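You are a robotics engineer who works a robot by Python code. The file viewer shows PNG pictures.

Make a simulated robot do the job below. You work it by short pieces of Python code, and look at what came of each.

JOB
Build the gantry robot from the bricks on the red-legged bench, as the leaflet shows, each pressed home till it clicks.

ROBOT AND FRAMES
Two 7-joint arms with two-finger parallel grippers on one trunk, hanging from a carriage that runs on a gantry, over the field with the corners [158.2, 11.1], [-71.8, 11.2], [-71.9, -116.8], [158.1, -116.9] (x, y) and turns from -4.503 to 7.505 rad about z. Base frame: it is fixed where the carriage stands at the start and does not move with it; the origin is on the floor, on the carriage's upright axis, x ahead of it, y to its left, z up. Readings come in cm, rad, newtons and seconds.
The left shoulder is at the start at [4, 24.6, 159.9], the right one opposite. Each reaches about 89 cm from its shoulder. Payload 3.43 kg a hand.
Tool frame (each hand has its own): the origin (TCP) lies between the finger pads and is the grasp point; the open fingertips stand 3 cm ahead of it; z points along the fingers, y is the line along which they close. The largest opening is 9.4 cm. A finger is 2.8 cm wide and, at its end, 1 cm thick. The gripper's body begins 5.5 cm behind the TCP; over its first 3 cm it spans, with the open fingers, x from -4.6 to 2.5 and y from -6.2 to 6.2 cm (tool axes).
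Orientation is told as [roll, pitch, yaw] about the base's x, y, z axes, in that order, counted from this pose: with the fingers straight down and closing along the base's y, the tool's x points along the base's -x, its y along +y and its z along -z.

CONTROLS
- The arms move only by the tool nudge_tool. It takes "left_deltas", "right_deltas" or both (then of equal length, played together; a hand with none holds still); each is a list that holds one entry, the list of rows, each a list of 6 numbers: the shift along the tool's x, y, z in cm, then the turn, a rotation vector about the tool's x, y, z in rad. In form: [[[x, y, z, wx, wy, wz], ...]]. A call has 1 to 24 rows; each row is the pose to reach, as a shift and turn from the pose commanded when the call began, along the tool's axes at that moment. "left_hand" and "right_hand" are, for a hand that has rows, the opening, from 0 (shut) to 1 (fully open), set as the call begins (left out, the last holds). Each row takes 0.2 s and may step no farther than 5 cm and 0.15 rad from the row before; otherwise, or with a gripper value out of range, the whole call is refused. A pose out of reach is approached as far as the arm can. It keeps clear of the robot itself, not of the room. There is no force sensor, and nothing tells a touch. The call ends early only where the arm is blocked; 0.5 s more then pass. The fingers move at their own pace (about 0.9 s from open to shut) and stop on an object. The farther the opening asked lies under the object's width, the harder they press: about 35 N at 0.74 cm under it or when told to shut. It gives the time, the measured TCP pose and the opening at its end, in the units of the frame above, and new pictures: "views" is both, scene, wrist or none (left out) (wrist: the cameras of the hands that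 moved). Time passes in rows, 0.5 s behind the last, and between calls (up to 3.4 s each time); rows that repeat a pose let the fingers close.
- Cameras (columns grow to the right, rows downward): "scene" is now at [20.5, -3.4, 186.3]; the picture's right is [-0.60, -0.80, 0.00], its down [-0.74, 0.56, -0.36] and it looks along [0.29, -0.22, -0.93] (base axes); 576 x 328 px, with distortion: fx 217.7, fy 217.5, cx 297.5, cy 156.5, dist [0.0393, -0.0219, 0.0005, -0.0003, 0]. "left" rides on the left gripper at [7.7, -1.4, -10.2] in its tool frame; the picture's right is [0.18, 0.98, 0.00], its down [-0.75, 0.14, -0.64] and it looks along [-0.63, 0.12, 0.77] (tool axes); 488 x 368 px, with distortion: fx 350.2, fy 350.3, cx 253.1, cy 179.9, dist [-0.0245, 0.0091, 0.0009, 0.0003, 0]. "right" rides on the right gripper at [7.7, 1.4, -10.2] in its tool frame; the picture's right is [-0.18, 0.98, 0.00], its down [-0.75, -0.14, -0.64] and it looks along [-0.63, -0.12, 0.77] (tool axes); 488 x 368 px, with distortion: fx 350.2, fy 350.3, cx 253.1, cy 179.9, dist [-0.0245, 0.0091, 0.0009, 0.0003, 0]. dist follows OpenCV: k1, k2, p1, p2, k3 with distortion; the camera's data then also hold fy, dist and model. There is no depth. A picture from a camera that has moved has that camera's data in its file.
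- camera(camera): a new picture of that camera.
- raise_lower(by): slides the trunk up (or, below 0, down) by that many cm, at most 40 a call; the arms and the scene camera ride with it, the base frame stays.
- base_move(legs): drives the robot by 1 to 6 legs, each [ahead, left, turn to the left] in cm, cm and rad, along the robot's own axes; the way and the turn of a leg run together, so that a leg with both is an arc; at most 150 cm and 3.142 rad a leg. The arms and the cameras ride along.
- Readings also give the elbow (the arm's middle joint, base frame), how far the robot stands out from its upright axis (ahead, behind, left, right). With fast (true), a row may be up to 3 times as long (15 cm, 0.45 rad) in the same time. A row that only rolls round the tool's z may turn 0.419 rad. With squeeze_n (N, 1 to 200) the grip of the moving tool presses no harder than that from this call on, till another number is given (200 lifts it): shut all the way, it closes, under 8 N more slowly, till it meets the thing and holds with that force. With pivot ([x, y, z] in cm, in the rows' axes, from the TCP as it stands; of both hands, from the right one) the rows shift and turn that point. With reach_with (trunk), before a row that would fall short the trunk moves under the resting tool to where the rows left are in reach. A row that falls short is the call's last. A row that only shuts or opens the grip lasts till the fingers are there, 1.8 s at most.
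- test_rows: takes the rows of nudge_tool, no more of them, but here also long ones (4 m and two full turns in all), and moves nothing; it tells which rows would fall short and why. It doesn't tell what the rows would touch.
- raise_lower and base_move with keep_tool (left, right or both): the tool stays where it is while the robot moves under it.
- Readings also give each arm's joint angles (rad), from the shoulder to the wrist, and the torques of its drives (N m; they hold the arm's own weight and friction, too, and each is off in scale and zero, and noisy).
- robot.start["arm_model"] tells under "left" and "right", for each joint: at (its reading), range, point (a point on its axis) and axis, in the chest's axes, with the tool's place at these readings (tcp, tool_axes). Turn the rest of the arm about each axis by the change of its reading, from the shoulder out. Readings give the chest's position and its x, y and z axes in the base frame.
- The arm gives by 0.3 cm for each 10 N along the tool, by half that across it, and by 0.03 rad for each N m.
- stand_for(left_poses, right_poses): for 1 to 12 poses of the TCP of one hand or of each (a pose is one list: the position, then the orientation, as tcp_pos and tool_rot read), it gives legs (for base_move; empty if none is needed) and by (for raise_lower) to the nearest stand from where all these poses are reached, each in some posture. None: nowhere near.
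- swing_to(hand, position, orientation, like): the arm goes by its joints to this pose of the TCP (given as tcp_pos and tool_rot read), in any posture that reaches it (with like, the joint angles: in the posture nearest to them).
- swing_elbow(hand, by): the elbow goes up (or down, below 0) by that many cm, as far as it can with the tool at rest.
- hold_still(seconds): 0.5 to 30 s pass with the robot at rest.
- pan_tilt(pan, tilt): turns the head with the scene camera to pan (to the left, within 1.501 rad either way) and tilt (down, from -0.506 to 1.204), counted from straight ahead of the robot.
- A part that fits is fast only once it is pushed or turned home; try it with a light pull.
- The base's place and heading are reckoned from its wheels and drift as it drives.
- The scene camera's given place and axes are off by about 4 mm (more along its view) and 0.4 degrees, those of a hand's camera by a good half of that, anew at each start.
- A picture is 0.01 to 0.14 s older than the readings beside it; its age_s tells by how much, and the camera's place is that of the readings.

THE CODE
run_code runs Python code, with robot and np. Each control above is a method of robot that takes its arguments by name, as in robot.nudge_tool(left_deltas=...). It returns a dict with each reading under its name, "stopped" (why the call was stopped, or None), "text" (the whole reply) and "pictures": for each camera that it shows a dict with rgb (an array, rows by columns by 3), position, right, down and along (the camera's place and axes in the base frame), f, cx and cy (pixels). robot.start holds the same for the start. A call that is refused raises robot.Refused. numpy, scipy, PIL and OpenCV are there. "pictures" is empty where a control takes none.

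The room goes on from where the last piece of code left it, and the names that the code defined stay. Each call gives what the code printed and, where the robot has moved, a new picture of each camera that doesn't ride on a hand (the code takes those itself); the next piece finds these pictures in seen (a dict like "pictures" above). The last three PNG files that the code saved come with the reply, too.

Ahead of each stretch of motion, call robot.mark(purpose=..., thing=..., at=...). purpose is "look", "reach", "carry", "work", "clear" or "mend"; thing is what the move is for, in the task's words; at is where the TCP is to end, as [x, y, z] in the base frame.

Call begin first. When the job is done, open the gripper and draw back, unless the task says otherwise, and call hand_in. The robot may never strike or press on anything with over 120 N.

Request:
begin()

```text
The code runs in /workdir/runs/start0.
time: 0.0
left_tcp_pos: [45.62, 8.17, 104.44]
left_tool_rot: [-0.001, -0.001, 0.002]
left_finger_gap: 9.4
left_joint angles: [0.155, -0.059, -0.365, 1.393, -0.044, -1.559, 0.414]
left_joint torques: [15.78, -3.83, -0.4, 11.58, 0.04, -0.03, -0.06]
left_elbow: [12.08, 21.54, 127.12]
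right_tcp_pos: [45.18, -41.16, 110.83]
right_tool_rot: [0.0, 0.002, -0.001]
right_finger_gap: 9.4
right_joint angles: [0.143, 0.056, 0.382, 1.587, -0.009, -1.738, -0.377]
right_joint torques: [12.79, 5.11, -0.03, 8.5, 0.01, 0.05, -0.03]
right_elbow: [11.78, -27.77, 126.98]
trunk travel left (down, up): [-75.2, 2.9]
robot x, y, heading: [0.09, 0.46, -0.004]
stands out: [50.7, 9.4, 30.7, 47.4]
chest position: [-0.05, 0.02, 159.89]
chest axes: [[1.0, 0.0, 0.0], [0.0, 1.0, 0.0], [0.0, 0.0, 1.0]]
head pan, tilt: [-0.646, 1.201]
at 0 s; pictures: scene
```

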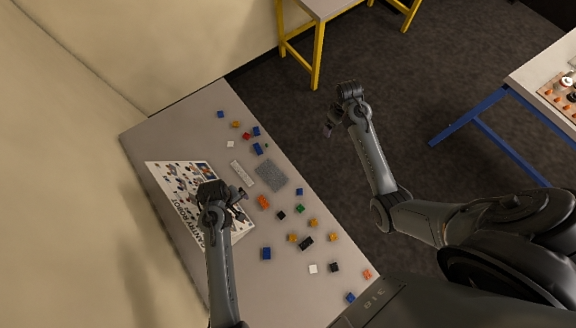

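```python
import cv2
from PIL import Image
print(robot.start.keys())
print(robot.start['text'])
print(robot.start['arm_model'])
def save(p,name,s=2):
    im=Image.fromarray(p['rgb']); im=im.resize((im.width*s,im.height*s),Image.LANCZOS); im.save(name)
P={}
for c in ['scene','left','right']:
    r=robot.camera(camera=c)
    p=r['pictures'][c]; P[c]=p
    print({k:v for k,v in p.items() if k!='rgb'})
    save(p,c+'.png',3 if c=='scene' else 2)
```

```text
dict_keys(['stopped', 'text', 'time', 'left_tcp_pos', 'left_tool_rot', 'left_finger_gap', 'left_joint angles', 'left_joint torques', 'left_elbow', 'right_tcp_pos', 'right_tool_rot', 'right_finger_gap', 'right_joint angles', 'right_joint torques', 'right_elbow', 'trunk travel left (down, up)', 'robot x, y, heading', 'stands out', 'chest position', 'chest axes', 'head pan, tilt', 'pictures', 'arm_model'])
time: 0.0
left_tcp_pos: [45.62, 8.17, 104.44]
left_tool_rot: [-0.001, -0.001, 0.002]
left_finger_gap: 9.4
left_joint angles: [0.155, -0.059, -0.365, 1.393, -0.044, -1.559, 0.414]
left_joint torques: [15.78, -3.83, -0.4, 11.58, 0.04, -0.03, -0.06]
left_elbow: [12.08, 21.54, 127.12]
right_tcp_pos: [45.18, -41.16, 110.83]
right_tool_rot: [0.0, 0.002, -0.001]
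right_finger_gap: 9.4
right_joint angles: [0.143, 0.056, 0.382, 1.587, -0.009, -1.738, -0.377]
right_joint torques: [12.79, 5.11, -0.03, 8.5, 0.01, 0.05, -0.03]
right_elbow: [11.78, -27.77, 126.98]
trunk travel left (down, up): [-75.2, 2.9]
robot x, y, heading: [0.09, 0.46, -0.004]
stands out: [50.7, 9.4, 30.7, 47.4]
chest position: [-0.05, 0.02, 159.89]
chest axes: [[1.0, 0.0, 0.0], [0.0, 1.0, 0.0], [0.0, 0.0, 1.0]]
head pan, tilt: [-0.646, 1.201]
{'left': {'at': [0.15516, -0.05917, -0.36512, 1.39207, -0.04381, -1.55788, 0.41364], 'range': [[-1.15192, 2.96706], [-0.40143, 2.56563], [-2.56563, 2.56563], [0.03491, 2.51327], [-1.46608, 1.46608], [-2.00713, 2.00713], [-3.00197, 3.00197]], 'point': [[4.0, 17.32, 0.0], [4.0, 24.62, 0.0], [5.57, 24.02, -10.02], [12.1, 21.5, -32.9], [38.45, 11.29, -36.39], [45.61, 8.15, -36.49], [45.61, 8.15, -41.99]], 'axis': [[0.0, -1.0, 0.0], [0.988, 0.0, 0.1545], [-0.1542, 0.0591, 0.9863], [-0.3614, -0.9324, -0.0006], [0.0118, -0.0052, 0.9999], [-0.4019, -0.9157, 0.0], [0.0, 0.0, 1.0]], 'slides': [False, False, False, False, False, False, False], 'tcp': [45.61, 8.15, -55.49], 'tool_axes': [[-1.0, -0.0001, 0.0], [-0.0001, 1.0, 0.0], [0.0, 0.0, -1.0]]}, 'right': {'at': [0.14242, 0.0555, 0.38153, 1.58633, -0.00855, -1.73905, -0.37699], 'range': [[-1.15192, 2.96706], [-0.40143, 2.56563], [-2.56563, 2.56563], [0.03491, 2.51327], [-1.46608, 1.46608], [-2.00713, 2.00713], [-3.00197, 3.00197]], 'point': [[4.0, -17.32, 0.0], [4.0, -24.62, 0.0], [5.44, -25.18, -10.04], [11.67, -27.66, -33.01], [38.01, -38.35, -31.35], [45.17, -41.18, -30.04], [45.17, -41.18, -35.54]], 'axis': [[0.0, -1.0, 0.0], [-0.9899, 0.0, -0.142], [0.1417, -0.0554, -0.9884], [-0.3759, -0.9267, -0.0019], [0.1559, -0.0612, -0.9859], [-0.3681, -0.9298, -0.0005], [0.0002, 0.0005, -1.0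]], 'slides': [False, False, False, False, False, False, False], 'tcp': [45.18, -41.17, -49.04], 'tool_axes': [[-1.0, 0.0, -0.0002], [0.0, 1.0, 0.0005], [0.0002, 0.0005, -1.0]]}}
{'position': array([ 20.5,  -3.4, 186.3]), 'right': array([-0.6022, -0.7983,  0.    ]), 'down': array([-0.7441,  0.5613, -0.3624]), 'along': array([ 0.2893, -0.2182, -0.932 ]), 'f': 217.7, 'cx': 297.5, 'cy': 156.5, 'fy': 217.5, 'dist': array([ 0.0393, -0.0219,  0.0005, -0.0003,  0.    ]), 'model': 'radial', 'age_s': 0.11}
{'position': array([ 37.88,   6.87, 114.58]), 'right': array([-1.834e-01,  9.831e-01, -6.000e-04]), 'down': array([0.7529, 0.1408, 0.643 ]), 'along': array([ 0.6321,  0.1175, -0.7659]), 'f': 350.2, 'cx': 253.1, 'cy': 179.9, 'fy': 350.3, 'dist': array([-0.0245,  0.0091,  0.0009,  0.0003,  0.    ]), 'model': 'radial', 'age_s': 0.098}
{'position': array([ 37.61, -39.72, 121.06]), 'right': array([1.852e-01, 9.827e-01, 1.000e-04]), 'down': array([ 0.7529, -0.1419,  0.6426]), 'along': array([ 0.6315, -0.1189, -0.7661]), 'f': 350.2, 'cx': 253.1, 'cy': 179.9, 'fy': 350.3, 'dist': array([-0.0245,  0.0091,  0.0009,  0.0003,  0.    ]), 'model': 'radial', 'age_s': 0.095}
at 0 s; pictures: scene.png, left.png, right.png
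```

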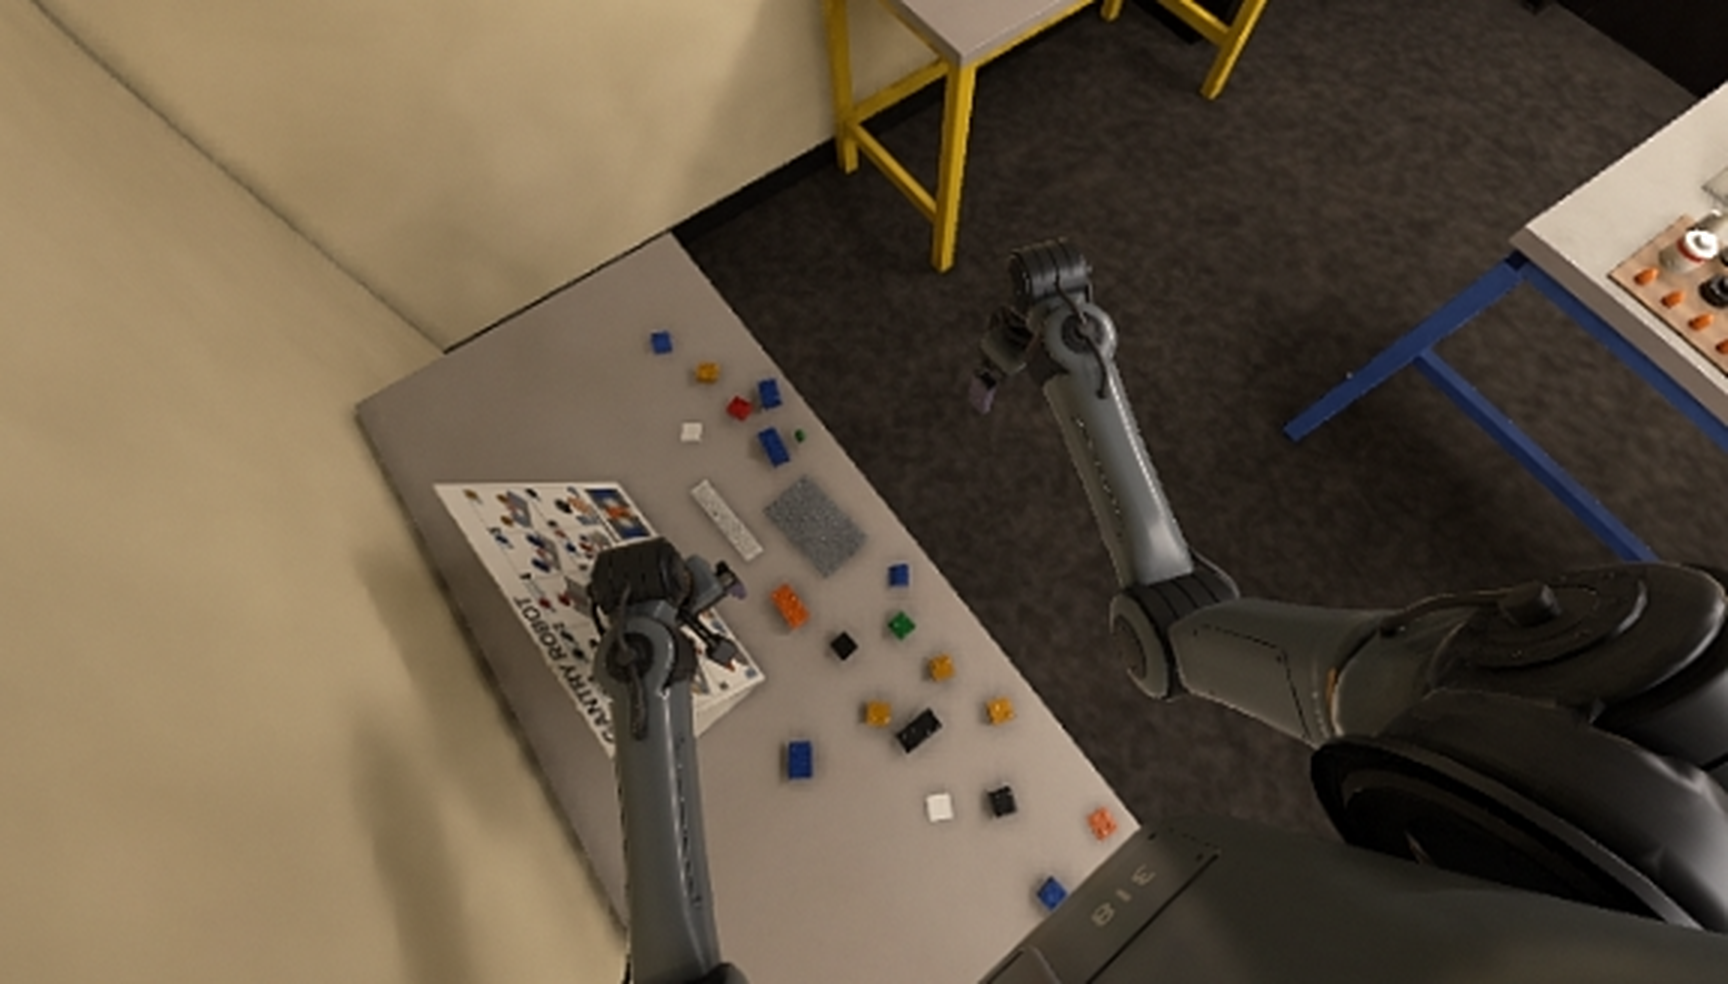

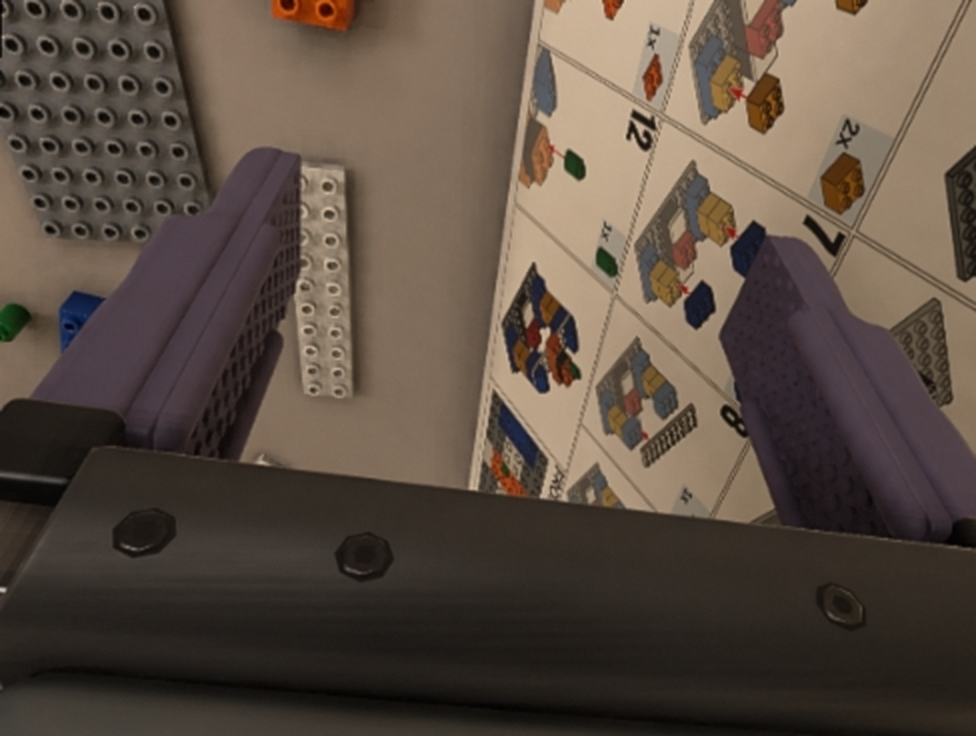

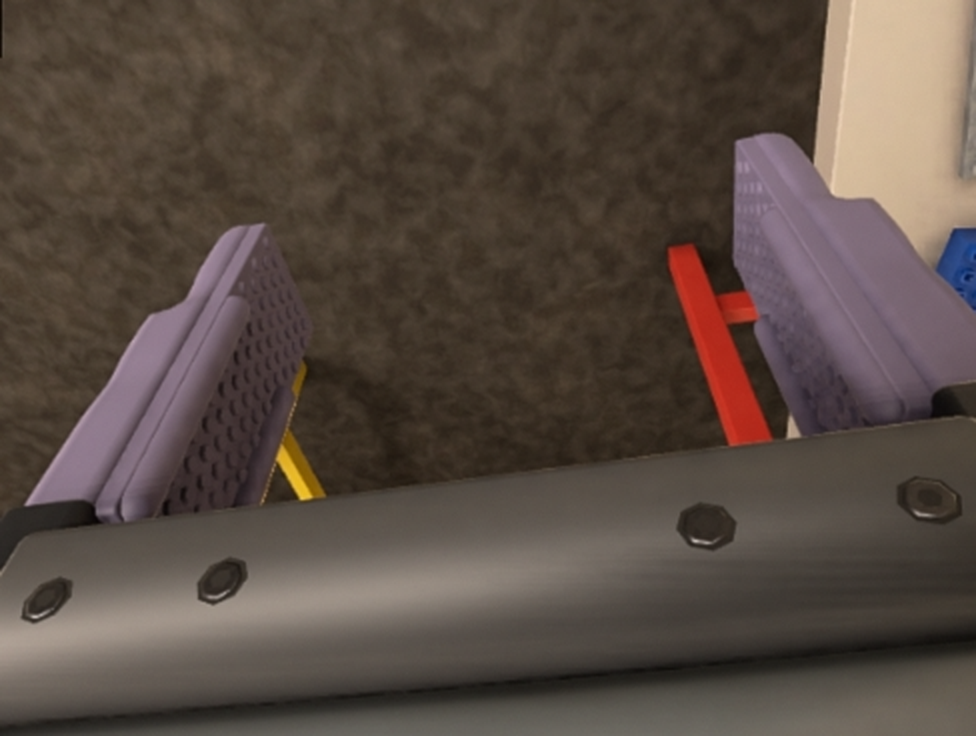

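```python
from scipy.spatial.transform import Rotation as Rot
np.set_printoptions(precision=3,suppress=True,linewidth=160)
def Kof(p): return np.array([[p['f'],0,p['cx']],[0,p.get('fy',p['f']),p['cy']],[0,0,1.]])
def Rc(p): return np.stack([p['right'],p['down'],p['along']],1)
def ray(p,uv):
    uv=np.array(uv,float).reshape(-1,1,2)
    n=cv2.undistortPoints(uv,Kof(p),np.array(p['dist'])).reshape(-1,2)
    d=np.c_[n,np.ones(len(n))]@Rc(p).T
    return d/np.linalg.norm(d,axis=1,keepdims=True)
def onz(p,uv,z):
    d=ray(p,uv); t=(z-p['position'][2])/d[:,2]
    return p['position']+d*t[:,None]
def proj(p,X):
    X=np.array(X,float).reshape(-1,3); c=(X-p['position'])@Rc(p)
    x=c[:,0]/c[:,2]; y=c[:,1]/c[:,2]; k1,k2,p1,p2,k3=p['dist']; r2=x*x+y*y
    f=1+k1*r2+k2*r2*r2+k3*r2**3
    xd=x*f+2*p1*x*y+p2*(r2+2*x*x); yd=y*f+p1*(r2+2*y*y)+2*p2*x*y
    return np.c_[p['f']*xd+p['cx'],p.get('fy',p['f'])*yd+p['cy']]
def tri(obs):
    A=np.zeros((3,3));b=np.zeros(3)
    for p,uv in obs:
        d=ray(p,uv)[0]; M=np.eye(3)-np.outer(d,d); A+=M; b+=M@p['position']
    X=np.linalg.solve(A,b)
    return X,[np.round(proj(p,X)[0]-uv,1) for p,uv in obs]
def rect(p,O,U,V,w,h,s=20,interp=cv2.INTER_CUBIC):
    # picture of plane: O top left, U to the right, V down; w,h cm ; s px/cm
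    i,j=np.meshgrid((np.arange(int(w*s))+.0)/s,(np.arange(int(h*s))+.0)/s)
    X=np.array(O,float)+i[...,None]*np.array(U,float)+j[...,None]*np.array(V,float)
    uv=proj(p,X.reshape(-1,3)).reshape(i.shape+(2,)).astype(np.float32)
    c=((X-p['position'])@Rc(p)); bad=(c[...,2]<=0)|(np.hypot(c[...,0],c[...,1])>1.9*c[...,2])
    uv[bad]=-10
    return cv2.remap(p['rgb'],uv[...,0],uv[...,1],interp)
S=P['scene'];L=P['left']
s3=lambda u,v:((u+.5)/3-.5,(v+.5)/3-.5)
s2=lambda u,v:((u+.5)/2-.5,(v+.5)/2-.5)
print(tri([(S,s3(799,436)),(L,s2(12,322))]))
print(tri([(S,s3(699,485)),(L,s2(328,396))]))
print(tri([(S,s3(765,510)),(L,s2(218,240))]))
for z in [75,80,85]:
    print(z,onz(S,[s3(356,408),s3(671,232),s3(1140,825),s3(620,482),s3(764,679)],z))
```

```text
(array([ 69.018, -18.8  ,  79.896]), [array([-0.1, -0. ]), array([-0.4, -0.5])])
(array([71.979,  0.481, 79.513]), [array([-0.8,  0.1]), array([-2.4, -1.5])])
(array([61.897, -6.399, 77.863]), [array([-0.4, -0.1]), array([-1.1, -1.5])])
75 [[125.5    43.056  75.   ]
 [126.524 -24.541  75.   ]
 [-12.508 -24.629  75.   ]
 [ 82.997  11.274  75.   ]
 [ 38.74    9.092  75.   ]]
80 [[120.783  40.969  80.   ]
 [121.761 -23.591  80.   ]
 [-11.025 -23.675  80.   ]
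 [ 80.189  10.615  80.   ]
 [ 37.921   8.531  80.   ]]
85 [[116.066  38.882  85.   ]
 [116.998 -22.642  85.   ]
 [ -9.542 -22.721  85.   ]
 [ 77.381   9.956  85.   ]
 [ 37.102   7.97   85.   ]]
at 0 s; pictures: none, as the robot has not moved
```

```python
def topview(p,z,x0,x1,y0,y1,s=10,name='top.png',grid=10):
    im=rect(p,[x0,y1,z],[1,0,0],[0,-1,0],x1-x0,y1-y0,s).copy()
    if grid:
        for x in np.arange(np.ceil(x0/grid)*grid,x1,grid):
            u=int((x-x0)*s); cv2.line(im,(u,0),(u,8),(0,255,255),1); cv2.putText(im,'%g'%x,(u+2,20),0,.4,(0,255,255),1)
        for y in np.arange(np.ceil(y0/grid)*grid,y1,grid):
            v=int((y1-y)*s); cv2.line(im,(0,v),(8,v),(0,255,255),1); cv2.putText(im,'%g'%y,(10,v+4),0,.4,(0,255,255),1)
    if name: Image.fromarray(im).save(name)
    return im
topview(S,78,-25,130,-35,50,10);
Image.fromarray(L['rgb']).rotate(90,expand=True).resize((368*3,488*3),Image.LANCZOS).save('l.png')
```

```text
at 0 s; pictures: top.png, l.png
```

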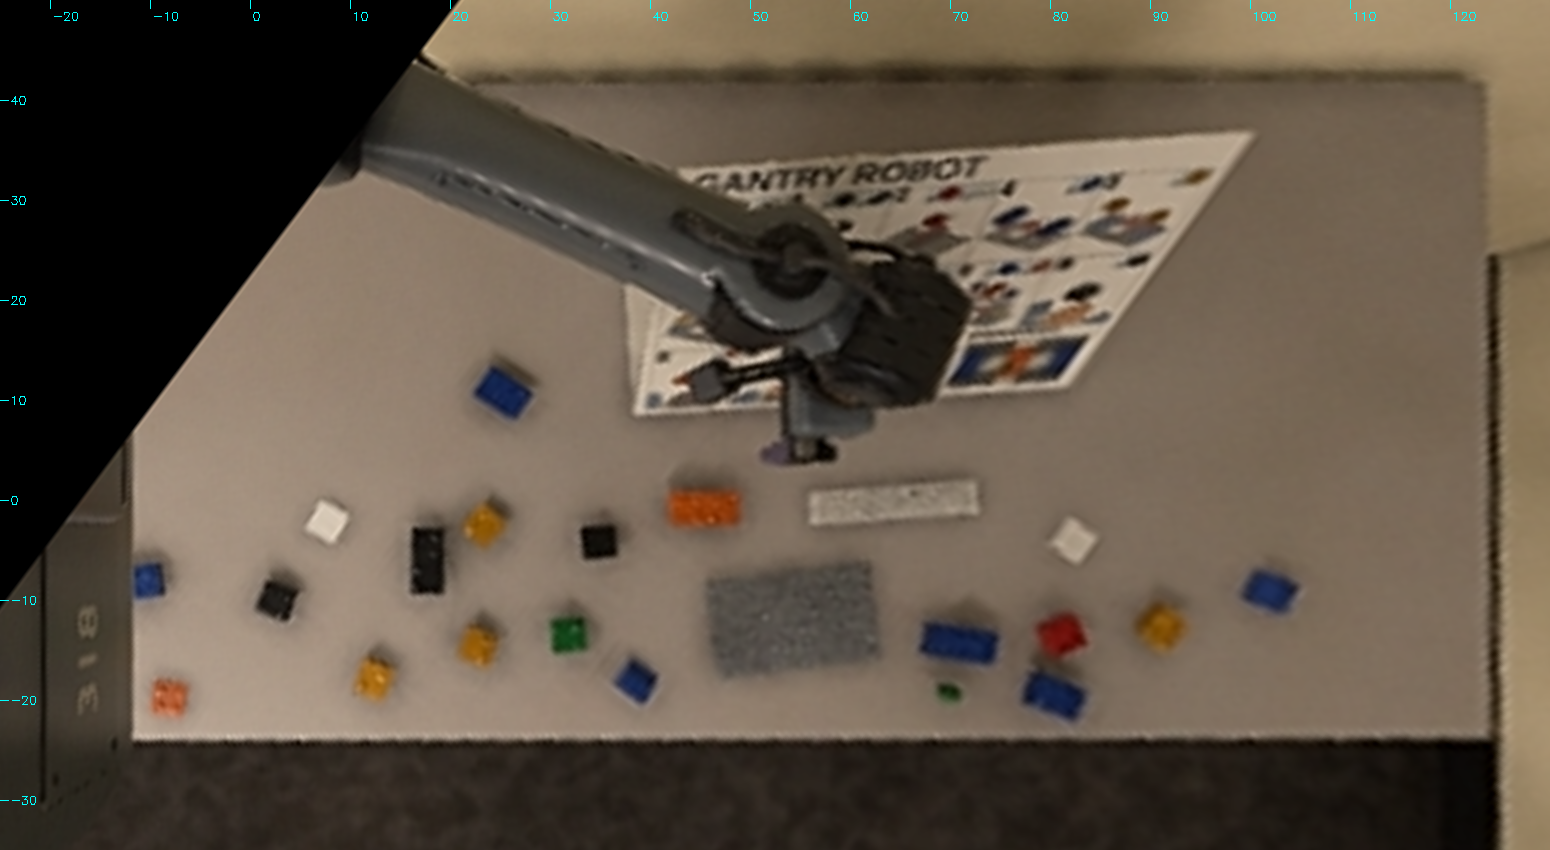

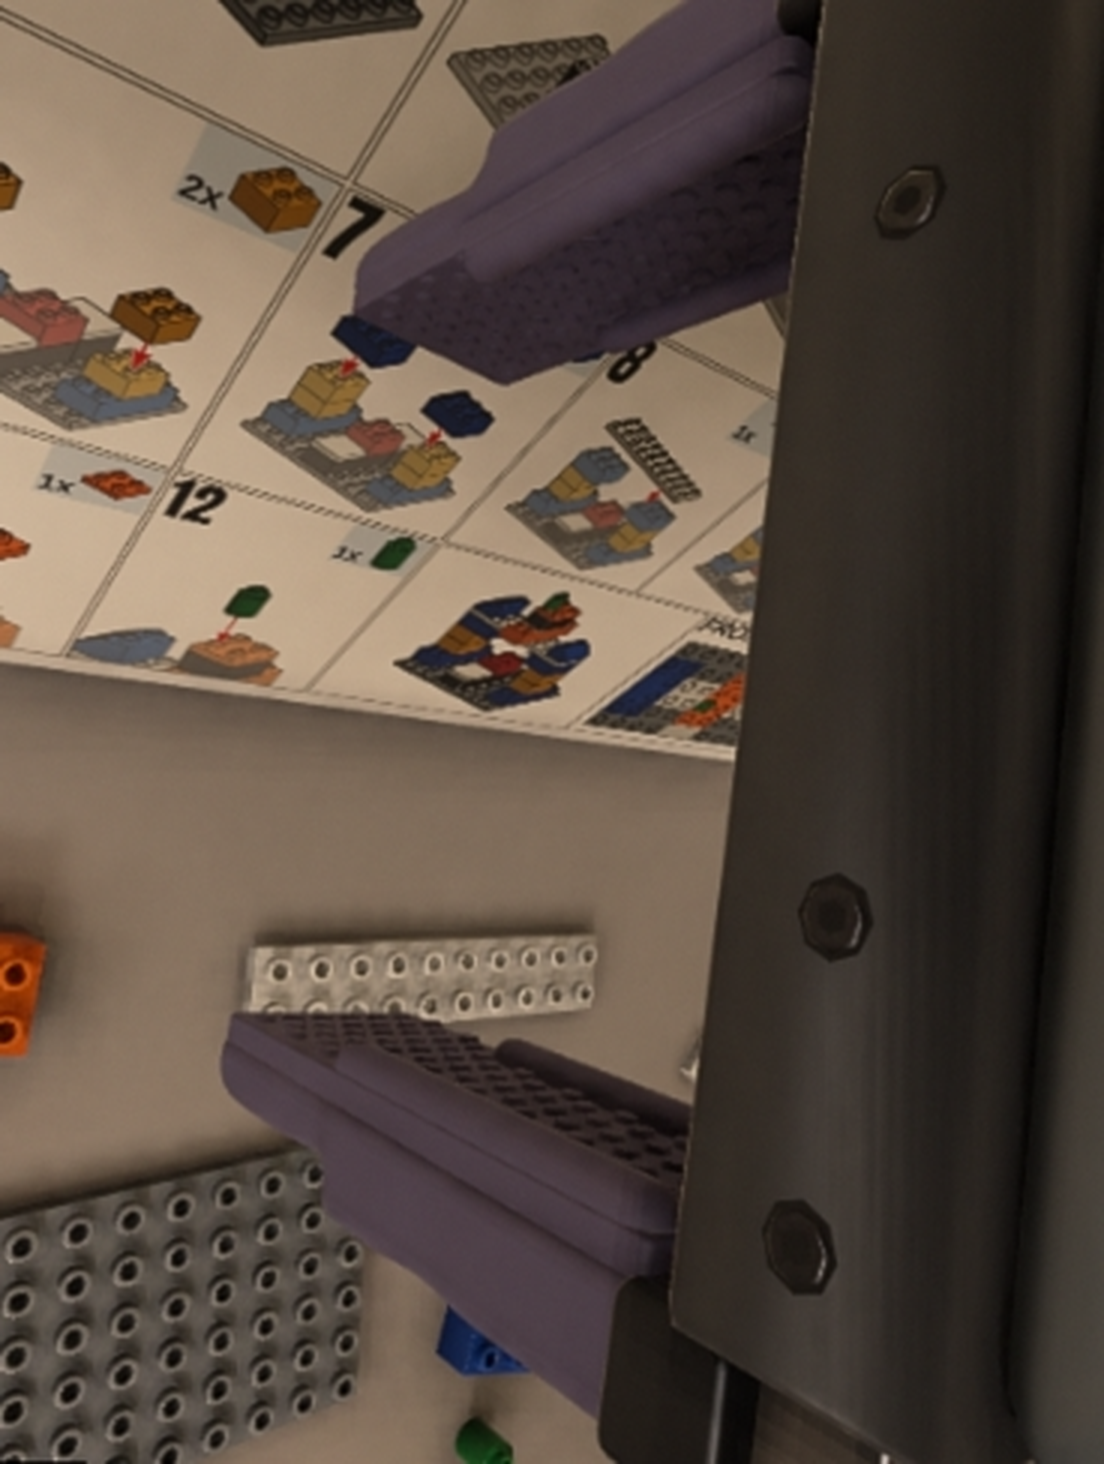

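```python
th=np.pi/2+0.004
D=np.array([50-0.09,-54-0.46])
M=np.array([[np.sin(th),-(1-np.cos(th))],[1-np.cos(th),np.sin(th)]])/th
al=np.linalg.solve(M,D); print(al)
robot.mark(purpose='reach',thing='bricks on the red-legged bench',at=[41.8,-8.4,104.4])
r=robot.base_move(legs=[[float(al[0]),float(al[1]),float(th)]])
print(r['text'])
robot.mark(purpose='look',thing='bricks and leaflet',at=list(map(float,r['left_tcp_pos'])))
r=robot.pan_tilt(pan=0.0,tilt=1.15)
print(r['text'])
S=r['pictures']['scene']; save(S,'scene.png',3)
```

```text
[ -3.74 -82.01]
time: 4.4
left_tcp_pos: [41.22, -8.57, 104.48]
left_tool_rot: [0.001, -0.001, 1.575]
left_finger_gap: 9.4
left_joint angles: [0.155, -0.059, -0.365, 1.393, -0.044, -1.559, 0.414]
left_joint torques: [15.89, -4.06, -0.42, 11.43, 0.03, 0.0, -0.06]
left_elbow: [28.19, -42.2, 127.1]
right_tcp_pos: [90.5, -8.9, 110.85]
right_tool_rot: [0.0, -0.002, 1.575]
right_finger_gap: 9.4
right_joint angles: [0.143, 0.056, 0.382, 1.587, -0.009, -1.74, -0.377]
right_joint torques: [12.39, 4.65, 0.11, 8.52, 0.09, 0.13, -0.03]
right_elbow: [76.81, -42.66, 126.88]
trunk travel left (down, up): [-75.2, 2.9]
robot x, y, heading: [49.64, -54.24, 1.57]
stands out: [50.7, 9.4, 30.7, 47.3]
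chest position: [49.41, -54.14, 159.92]
chest axes: [[-0.0025, 1.0, 0.0001], [-1.0, -0.0025, 0.0003], [0.0003, -0.0001, 1.0]]
head pan, tilt: [-0.646, 1.201]
cut short: leg 1
time: 5.8
left_tcp_pos: [41.18, -8.63, 104.37]
left_tool_rot: [0.001, -0.001, 1.575]
left_finger_gap: 9.4
left_joint angles: [0.155, -0.059, -0.365, 1.393, -0.044, -1.559, 0.414]
left_joint torques: [15.51, -3.79, -0.27, 11.42, 0.07, -0.04, -0.09]
left_elbow: [28.11, -42.14, 126.93]
right_tcp_pos: [90.47, -9.02, 110.85]
right_tool_rot: [-0.001, -0.002, 1.575]
right_finger_gap: 9.4
right_joint angles: [0.143, 0.056, 0.382, 1.587, -0.009, -1.738, -0.377]
right_joint torques: [12.64, 5.03, 0.0, 8.51, 0.05, 0.08, 0.01]
right_elbow: [76.81, -42.66, 126.88]
trunk travel left (down, up): [-75.2, 2.9]
robot x, y, heading: [49.67, -54.25, 1.572]
stands out: [50.7, 9.4, 30.7, 47.4]
chest position: [49.45, -54.15, 159.92]
chest axes: [[-0.0027, 1.0, 0.0], [-1.0, -0.0027, 0.0], [0.0, 0.0, 1.0]]
head pan, tilt: [-0.002, 1.152]
at 6 s; pictures: scene, scene.png
```

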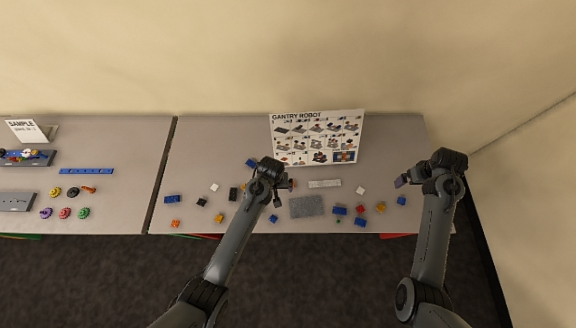

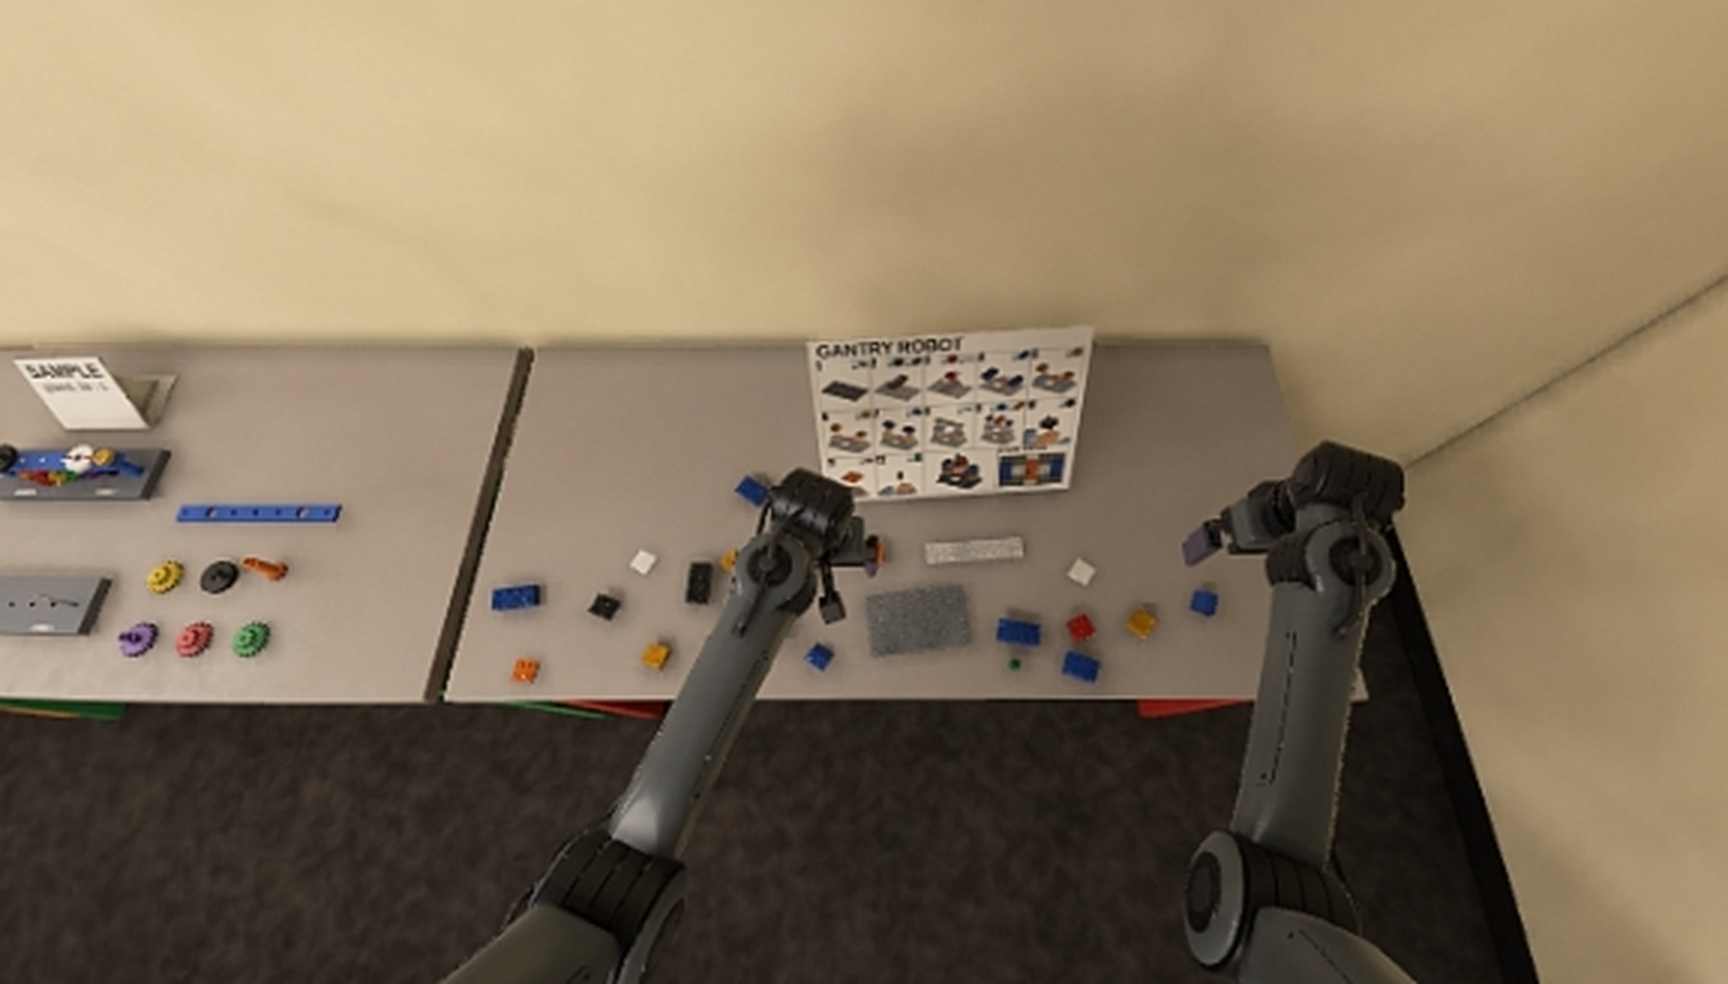

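```python
S0=P['scene']; L0=P['left']
print({k:v for k,v in S.items() if k!='rgb'})
cs=[]
for a,b in [((764,679),None),((620,482),(1070,488)),((433,483),(1094,326))]:
    if b: print(tri([(S0,s3(*a)),(S,s3(*b))]))
print(tri([(S0,s3(799,436)),(S,s3(1015,664))]))
print(tri([(S0,s3(1101,823)),(S,s3(525,670))]))
print(tri([(S0,s3(938,807)),(S,s3(643,562))]))
topview(S,78,-25,130,-35,50,10);
def flip(p,name,s=2):
    im=Image.fromarray(p['rgb'][::-1,::-1].copy()); im.resize((im.width*s,im.height*s),Image.LANCZOS).save(name)
L1=robot.camera(camera='left')['pictures']['left']; R1=robot.camera(camera='right')['pictures']['right']
flip(L1,'left.png');flip(R1,'right.png')
```

```text
{'position': array([ 49.45, -32.24, 186.58]), 'right': array([1., 0., 0.]), 'down': array([ 0.   , -0.913, -0.407]), 'along': array([-0.   ,  0.407, -0.913]), 'f': 217.7, 'cx': 297.5, 'cy': 156.5, 'fy': 217.5, 'dist': array([ 0.039, -0.022,  0.001, -0.   ,  0.   ]), 'model': 'radial', 'age_s': 0.085}
(array([79.589, 10.703, 81.851]), [array([-1. , -0.3]), array([-0.7,  0.7])])
(array([ 78.458,  25.622, 108.06 ]), [array([-0.4, -0.1]), array([-0.2,  0.2])])
(array([ 68.08 , -18.446,  82.031]), [array([-0.2, -0.1]), array([-0.2,  0.2])])
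(array([ -6.988, -19.058,  81.764]), [array([-0.3, -0. ]), array([-0.3,  0.2])])
(array([ 8.192, -2.025, 81.632]), [array([-0.,  0.]), array([-0.,  0.])])
at 6 s; pictures: top.png, left.png, right.png
```

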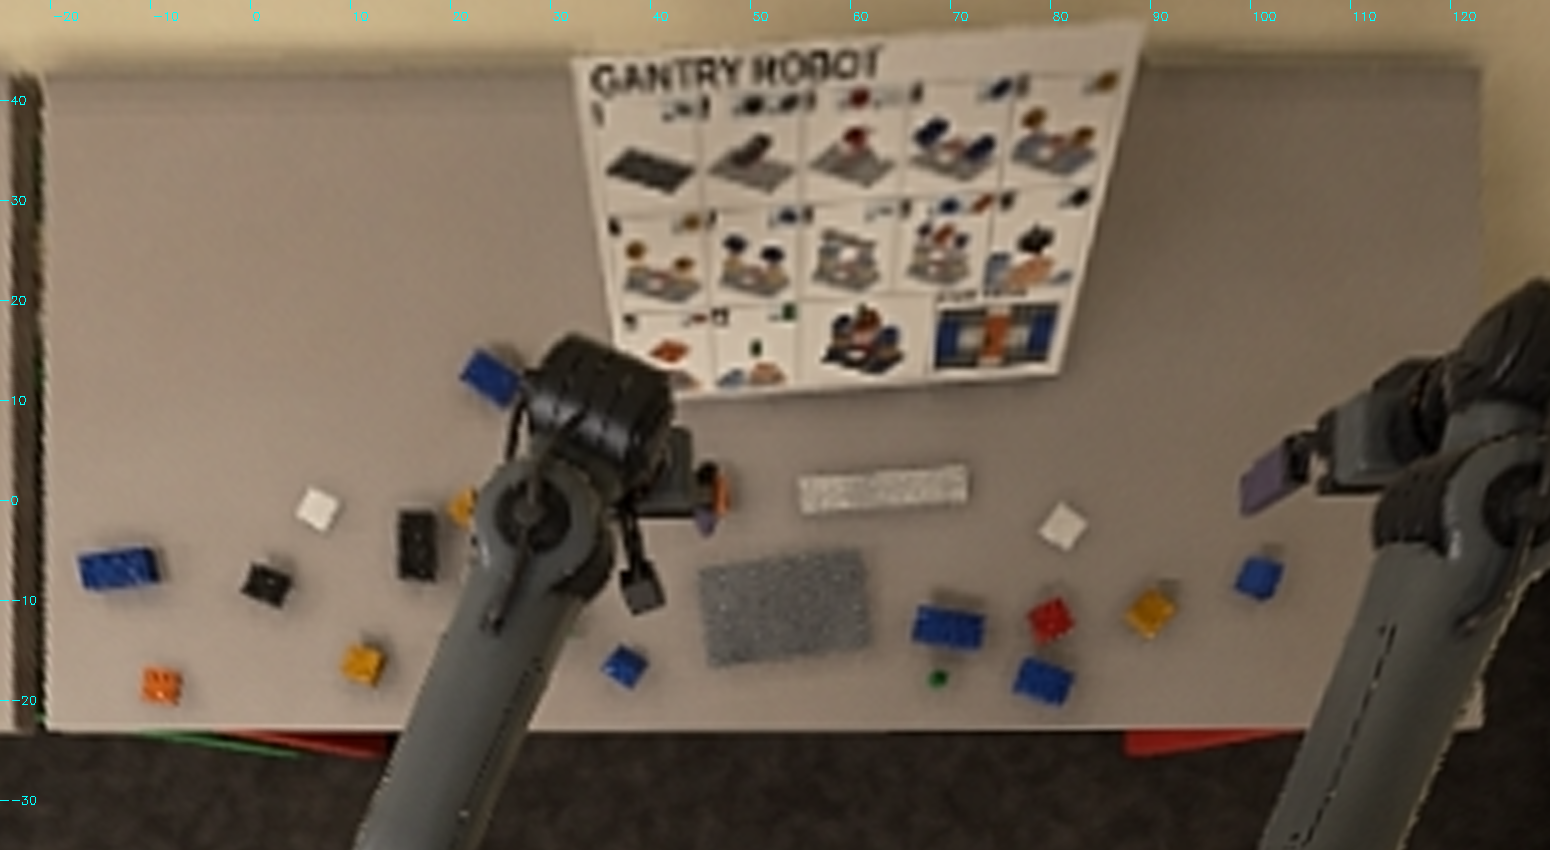

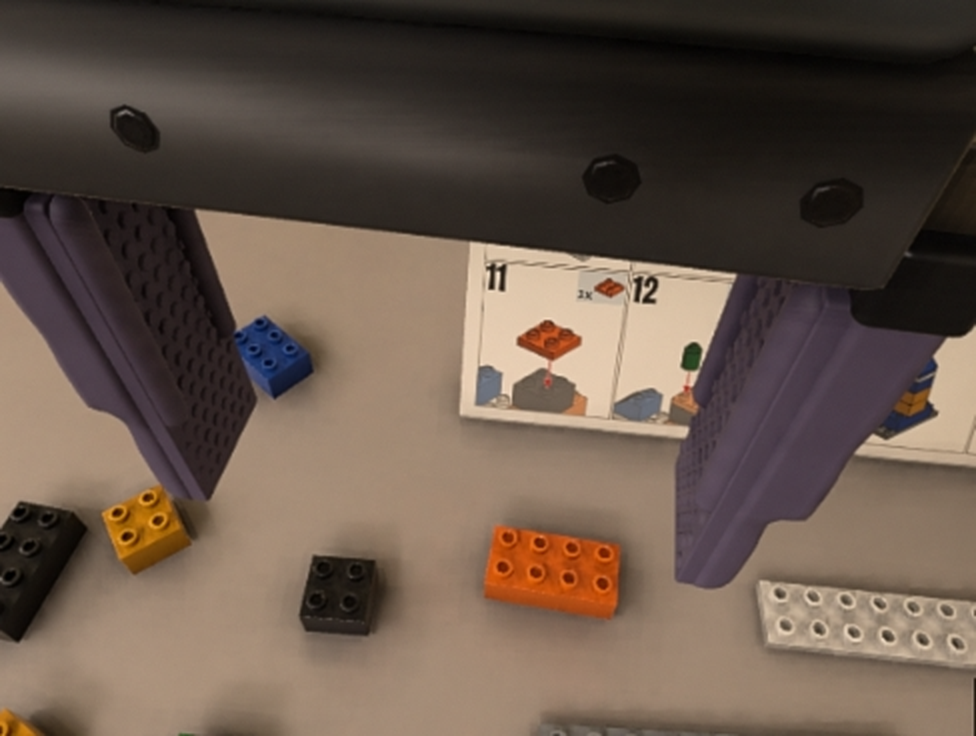

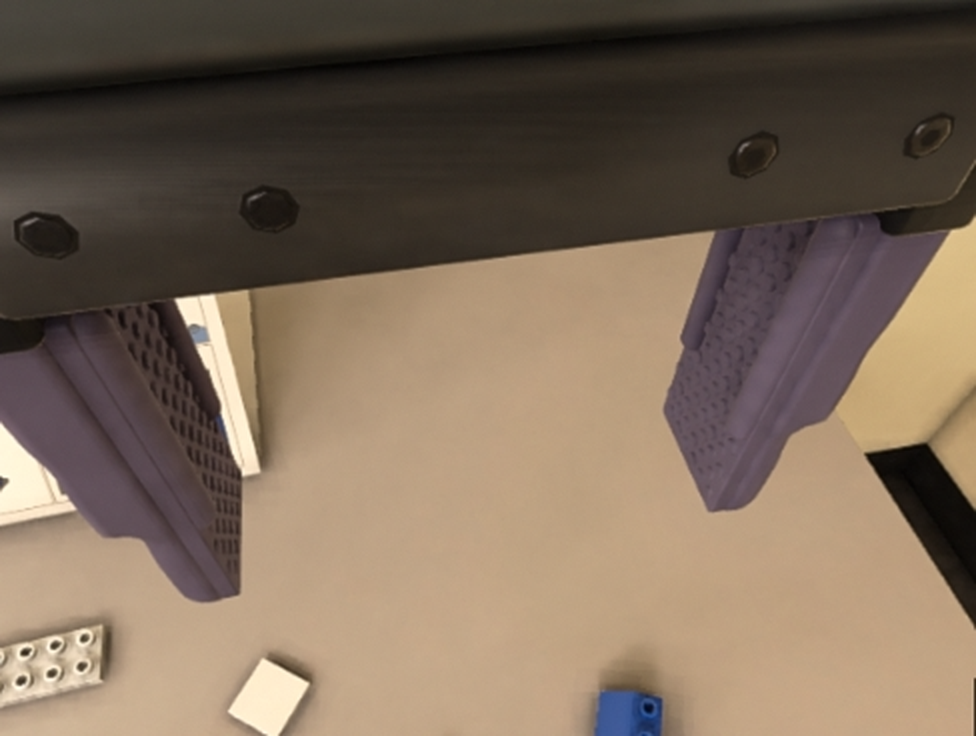

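```python
f2=lambda u,v:(487-((u+.5)/2-.5),367-((v+.5)/2-.5))
a=[f2(*q) for q in [(779,594),(813,596),(846,600),(879,604),(913,608),(946,611)]]
b=[f2(*q) for q in [(25,652),(55,644),(85,637)]]
for z in [79,80,81,82]:
    A=onz(L1,a,z);B=onz(R1,b,z)
    print(z,A[0],A[-1],(A[-1]-A[0])/5,B[-1],(B[-1]-B[0])/2,(B[-1]-A[0])/9)
for z in [79,80,81]:
    print(z,onz(L1,[f2(460,416),f2(690,436),f2(970,462)],z),onz(R1,[f2(260,472),f2(0,526)],z), onz(S,[s3(1070,488)],z))
```

```text
79 [56.009  1.469 79.   ] [64.567  2.096 79.   ] [1.712 0.125 0.   ] [69.088  2.032 79.   ] [1.7   0.156 0.   ] [1.453 0.062 0.   ]
80 [55.633  0.976 80.   ] [63.951  1.585 80.   ] [1.664 0.122 0.   ] [69.564  1.589 80.   ] [1.659 0.152 0.   ] [1.548 0.068 0.   ]
81 [55.258  0.482 81.   ] [63.335  1.074 81.   ] [1.615 0.118 0.   ] [70.039  1.146 81.   ] [1.619 0.149 0.   ] [1.642 0.074 0.   ]
82 [54.883 -0.011 82.   ] [62.72   0.563 82.   ] [1.567 0.115 0.   ] [70.515  0.703 82.   ] [1.579 0.145 0.   ] [1.737 0.079 0.   ]
79 [[37.149  9.83  79.   ]
 [51.467 10.973 79.   ]
 [68.254 12.158 79.   ]] [[79.445 12.019 79.   ]
 [62.209 10.785 79.   ]] [[80.8   12.277 79.   ]]
80 [[37.303  9.102 80.   ]
 [51.219 10.212 80.   ]
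 [67.535 11.364 80.   ]] [[79.675 11.34  80.   ]
 [62.848 10.134 80.   ]] [[80.509 11.863 80.   ]]
81 [[37.457  8.373 81.   ]
 [50.971  9.452 81.   ]
 [66.816 10.571 81.   ]] [[79.906 10.66  81.   ]
 [63.486  9.484 81.   ]] [[80.217 11.449 81.   ]]
at 6 s; pictures: none, as the robot has not moved
```

```python
from scipy.spatial.transform import Slerp
R0=np.diag([-1.,1,-1])
def Rof(rpy): return Rot.from_euler('xyz',rpy).as_matrix()@R0
def rpyof(R): return Rot.from_matrix(R@R0).as_euler('xyz')
def Rz(a): return Rot.from_euler('z',a).as_matrix()
def down(yaw): return Rof([0,0,yaw])
ST={}
def upd(r):
    ST['r']=r
    return r
def meas(h,r=None):
    r=r or ST['r']; return np.array(r[h+'_tcp_pos'],float),Rof(r[h+'_tool_rot'])
CMD={}
def sync(h): CMD[h]=meas(h)
def ortho(M):
    u,s,v=np.linalg.svd(M); return u@v
upd(r)
CT={}
for h,p in [('left',L1),('right',R1)]:
    t,R=meas(h); CT[h]=(R.T@(p['position']-t),ortho(R.T@Rc(p))); print(h,CT[h])
def dense(p0,R0_,wps,rad=4.0):
    # polyline with rounded corners; orientation slerped between waypoints
    pts=[np.array(p0,float)]+[np.array(w[0],float) for w in wps]; Rs=[R0_]+[w[1] for w in wps]
    n=len(pts); P_=[];T_=[]
    rr=[0]*n
    for i in range(1,n-1):
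        ri=wps[i-1][2] if len(wps[i-1])>2 else rad
        rr[i]=min(ri,np.linalg.norm(pts[i]-pts[i-1])*(.5 if i>1 else .8),np.linalg.norm(pts[i+1]-pts[i])*(.5 if i<n-2 else .8))
    for i in range(n-1):
        Ls=max(np.linalg.norm(pts[i+1]-pts[i]),1e-9); a=rr[i]/Ls; b=1-rr[i+1]/Ls
        for s in np.linspace(a,b,60): P_.append(pts[i]+(pts[i+1]-pts[i])*s); T_.append(i+s)
        if i<n-2 and rr[i+1]>0:
            L2=np.linalg.norm(pts[i+2]-pts[i+1]); c=rr[i+1]/L2
            A=pts[i]+(pts[i+1]-pts[i])*b; B=pts[i+1]; C=pts[i+1]+(pts[i+2]-pts[i+1])*c
            for s in np.linspace(0,1,30)[1:-1]:
                P_.append((1-s)**2*A+2*s*(1-s)*B+s*s*C); T_.append((1-s)**2*(i+b)+2*s*(1-s)*(i+1)+s*s*(i+1+c))
    return np.array(P_),np.clip(np.array(T_),0,n-1),Slerp(np.arange(n),Rot.from_matrix(np.array(Rs)))
def plan(h,wps,vmax=4.6,wmax=0.14,n=None,rad=4.0,ease=True):
    p0,Ra=CMD[h]; P_,T_,sl=dense(p0,Ra,wps,rad); Q=sl(T_)
    dc=np.maximum(np.linalg.norm(np.diff(P_,axis=0),axis=1)/vmax,(Q[1:]*Q[:-1].inv()).magnitude()/wmax)+1e-9
    c=np.r_[0,np.cumsum(dc)]
    def prof(m):
        w=np.ones(m)
        if ease and m>=3: w[0]=.55; w[-1]=.4
        if ease and m>=6: w[-2]=.8; w[-1]=.35
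        return w
    m=1
    while prof(m).sum()<c[-1]-1e-6: m+=1
    if n: m=max(m,n)
    w=prof(m); s=np.cumsum(w)/w.sum()*c[-1]
    pos=np.stack([np.interp(s,c,P_[:,k]) for k in range(3)],1); Rs=sl(np.interp(s,c,T_)).as_matrix()
    return list(zip(pos,Rs))
def rows_of(h,poses):
    p0,Ra=CMD[h]
    return [[float(x) for x in np.r_[Ra.T@(p-p0),Rot.from_matrix(Ra.T@R).as_rotvec()]] for p,R in poses]
def report(r,hs):
    for h in hs:
        t,R=meas(h,r); e=t-CMD[h][0]; er=Rot.from_matrix(R@CMD[h][1].T).as_rotvec()
        print(h,'t=%.1f'%r['time'],'pos',t,'rot',np.array(r[h+'_tool_rot']),'gap',r[h+'_finger_gap'],'err',e,er,'chest',r['chest position'][2],'stopped',r['stopped'])
def play(poses,grip=None,views=None,**kw):
    # poses: {hand:[(p,R),...]}
    n=max(len(v) for v in poses.values())
    poses={h:v+[v[-1]]*(n-len(v)) for h,v in poses.items()}
    k=0
    while k<n:
        m=min(24,n-k); a=dict(kw)
        for h,v in poses.items():
            a[h+'_deltas']=[rows_of(h,v[k:k+m])]
            if grip and h in grip and k==0: a[h+'_hand']=float(grip[h])
        if views and k+m>=n: a['views']=views
        r=upd(robot.nudge_tool(**a))
        for h,v in poses.items(): CMD[h]=v[k+m-1]
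        k+=m
        extra=[l for l in r['text'].split('\n') if not any(l.startswith(x) for x in ['time','left_','right_','trunk travel','robot x','stands out','chest','head pan'])]
        if extra: print('EXTRA',extra)
        if r['stopped']: print('STOPPED',r['stopped']); break
    report(r,poses.keys())
    return r
def go(wps,grip=None,views=None,vmax=4.6,wmax=0.14,rad=4.0,**kw):
    n=max(len(plan(h,w,vmax,wmax,rad=rad)) for h,w in wps.items())
    return play({h:plan(h,w,vmax,wmax,n,rad=rad) for h,w in wps.items()},grip,views,**kw)
def test(wps):
    n=max(len(plan(h,w)) for h,w in wps.items())
    a={}
    for h,w in wps.items():
        ps=plan(h,w,n=n)
        if len(ps)>24: ps=[ps[int(i)] for i in np.linspace(0,len(ps)-1,24)]
        a[h+'_deltas']=[rows_of(h,ps)]
    t=robot.test_rows(**a); print(n,'rows:',t['text']); return t
PICS=[]
def shot(c):
    r=robot.camera(camera=c); p=r['pictures'][c]; p['cam']=c
    if c!='scene': p['tool']=meas(c); p['gap']=ST['r'][c+'_finger_gap']
    PICS.append(p); return p
# leaflet plane
LBL=np.array([37.3,9.0,80.]); LBR=np.array([79.8,11.6,80.]); LU=(LBR-LBL)/np.linalg.norm(LBR-LBL)
ta=np.radians(31); LUP=np.cos(ta)*np.array([0,0,1.])+np.sin(ta)*np.cross([0,0,1.],LU); LN=np.cross(LU,LUP)
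LTL=LBL+30.5*LUP
print(LN,LTL,proj(S,[LTL,LTL+42.6*LU])*3)
def readpose(h,u,v,d,tilt=0.0):
    X=LTL+u*LU-v*LUP; n=Rot.from_rotvec(-LU*tilt).apply(LN); up=np.cross(n,LU)
    Rcam=np.stack([-LU,up,-n],1)   # upside down
    Rcam=Rcam@Rot.from_euler('x',-np.radians(10)).as_matrix()
    R=Rcam@CT[h][1].T; c=X+d*n
    return c-R@CT[h][0],R
for h,u,v in [('left',9.5,12),('right',33.5,12),('left',21,12),('right',35,24),('left',21,24)]:
    t,R=readpose(h,u,v,27,0.1); print(h,t,rpyof(R),R[:,2],'clear',(t+3*R[:,2]-LTL)@LN)
```

```text
left (array([  7.476,  -1.418, -10.259]), array([[ 0.183, -0.753, -0.632],
       [ 0.983,  0.141,  0.117],
       [ 0.001, -0.642,  0.766]]))
right (array([  7.614,   1.332, -10.367]), array([[-0.184, -0.754, -0.631],
       [ 0.983, -0.142, -0.117],
       [-0.001, -0.641,  0.767]]))
[ 0.052 -0.856  0.515] [ 36.341  24.679 106.144] [[ 803.861  339.077]
 [1090.186  324.313]]
left [ 46.817   8.516 105.593] [ 0.079 -0.399  1.432] [-0.025  0.395 -0.918] clear 11.65737632205688
right [ 70.709  10.137 105.554] [-0.08  -0.4    1.833] [-0.024  0.396 -0.918] clear 11.498438172990758
left [ 58.295   9.218 105.593] [ 0.079 -0.399  1.432] [-0.025  0.395 -0.918] clear 11.65737632205688
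right [72.583  4.06  95.268] [-0.08  -0.4    1.833] [-0.024  0.396 -0.918] clear 11.498438172990761
left [58.673  3.049 95.307] [ 0.079 -0.399  1.432] [-0.025  0.395 -0.918] clear 11.657376322056887
at 6 s; pictures: none, as the robot has not moved
```

```python
CT['left']=(np.array([7.7,-1.4,-10.2]),CT['left'][1]); CT['right']=(np.array([7.7,1.4,-10.2]),CT['right'][1])
robot.mark(purpose='look',thing='leaflet',at=[46.8,8.5,105.6])
r=upd(robot.raise_lower(by=-14,keep_tool='left')); print(r['text'])
sync('left');sync('right')
wl=[readpose('left',9.5,12,27,0.1)]; wr=[readpose('right',33.5,12,27,0.1)]
t=test({'left':wl,'right':wr})
```

```text
time: 8.5
left_tcp_pos: [41.2, -8.63, 104.45]
left_tool_rot: [0.001, -0.001, 1.575]
left_finger_gap: 9.4
left_joint angles: [0.185, -0.087, -0.347, 1.737, -0.052, -1.939, 0.407]
left_joint torques: [16.14, -4.47, -0.76, 10.66, 0.13, 0.06, -0.05]
left_elbow: [29.08, -41.46, 113.37]
right_tcp_pos: [90.56, -9.02, 96.93]
right_tool_rot: [0.0, -0.001, 1.573]
right_finger_gap: 9.4
right_joint angles: [0.143, 0.054, 0.382, 1.588, -0.012, -1.74, -0.375]
right_joint torques: [13.15, 5.08, -0.05, 8.25, 0.01, 0.14, -0.02]
right_elbow: [77.32, -42.34, 112.66]
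trunk travel left (down, up): [-61.2, 16.9]
robot x, y, heading: [49.67, -54.25, 1.572]
stands out: [50.7, 9.4, 30.8, 47.4]
chest position: [49.48, -54.27, 145.9]
chest axes: [[-0.0027, 1.0, 0.0], [-1.0, -0.0027, 0.0], [0.0, 0.0, 1.0]]
head pan, tilt: [-0.002, 1.152]
8 rows: every row is in reach
at 9 s; pictures: scene
```

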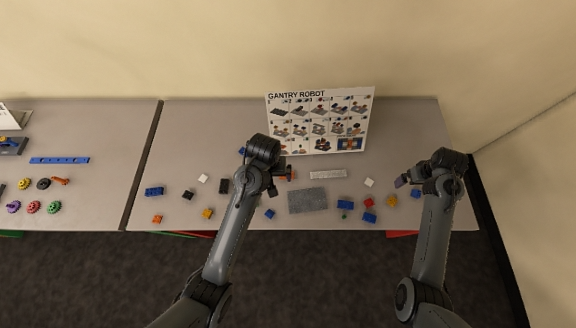

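```python
R2=shot('right'); L2=shot('left'); S2=seen['scene']
r=go({'left':wl,'right':wr})
La=shot('left'); Ra=shot('right')
def leaf(p,u0,v0,w,h,s=50,name='leaf.png',gain=1.0):
    im=rect(p,LTL+u0*LU-v0*LUP,LU,-LUP,w,h,s,cv2.INTER_LANCZOS4)
    Image.fromarray(np.clip(im*gain,0,255).astype(np.uint8)).save(name)
flip(La,'left.png',3);flip(Ra,'right.png',3)
```

```text
EXTRA ["left joints allow a turn about the tool's z of: [5.934, -1.92]", "right joints allow a turn about the tool's z of: [2.269, -5.411]"]
left t=10.7 pos [ 47.03   8.59 105.64] rot [ 0.078 -0.399  1.427] gap 9.4 err [ 0.165 -0.105 -0.093] [-0.001 -0.001 -0.005] chest 145.9 stopped None
right t=10.7 pos [ 70.88  10.47 105.62] rot [-0.081 -0.395  1.833] gap 9.4 err [ 0.122  0.306 -0.125] [-0.005 -0.002 -0.   ] chest 145.9 stopped None
at 11 s; pictures: scene, left.png, right.png
```

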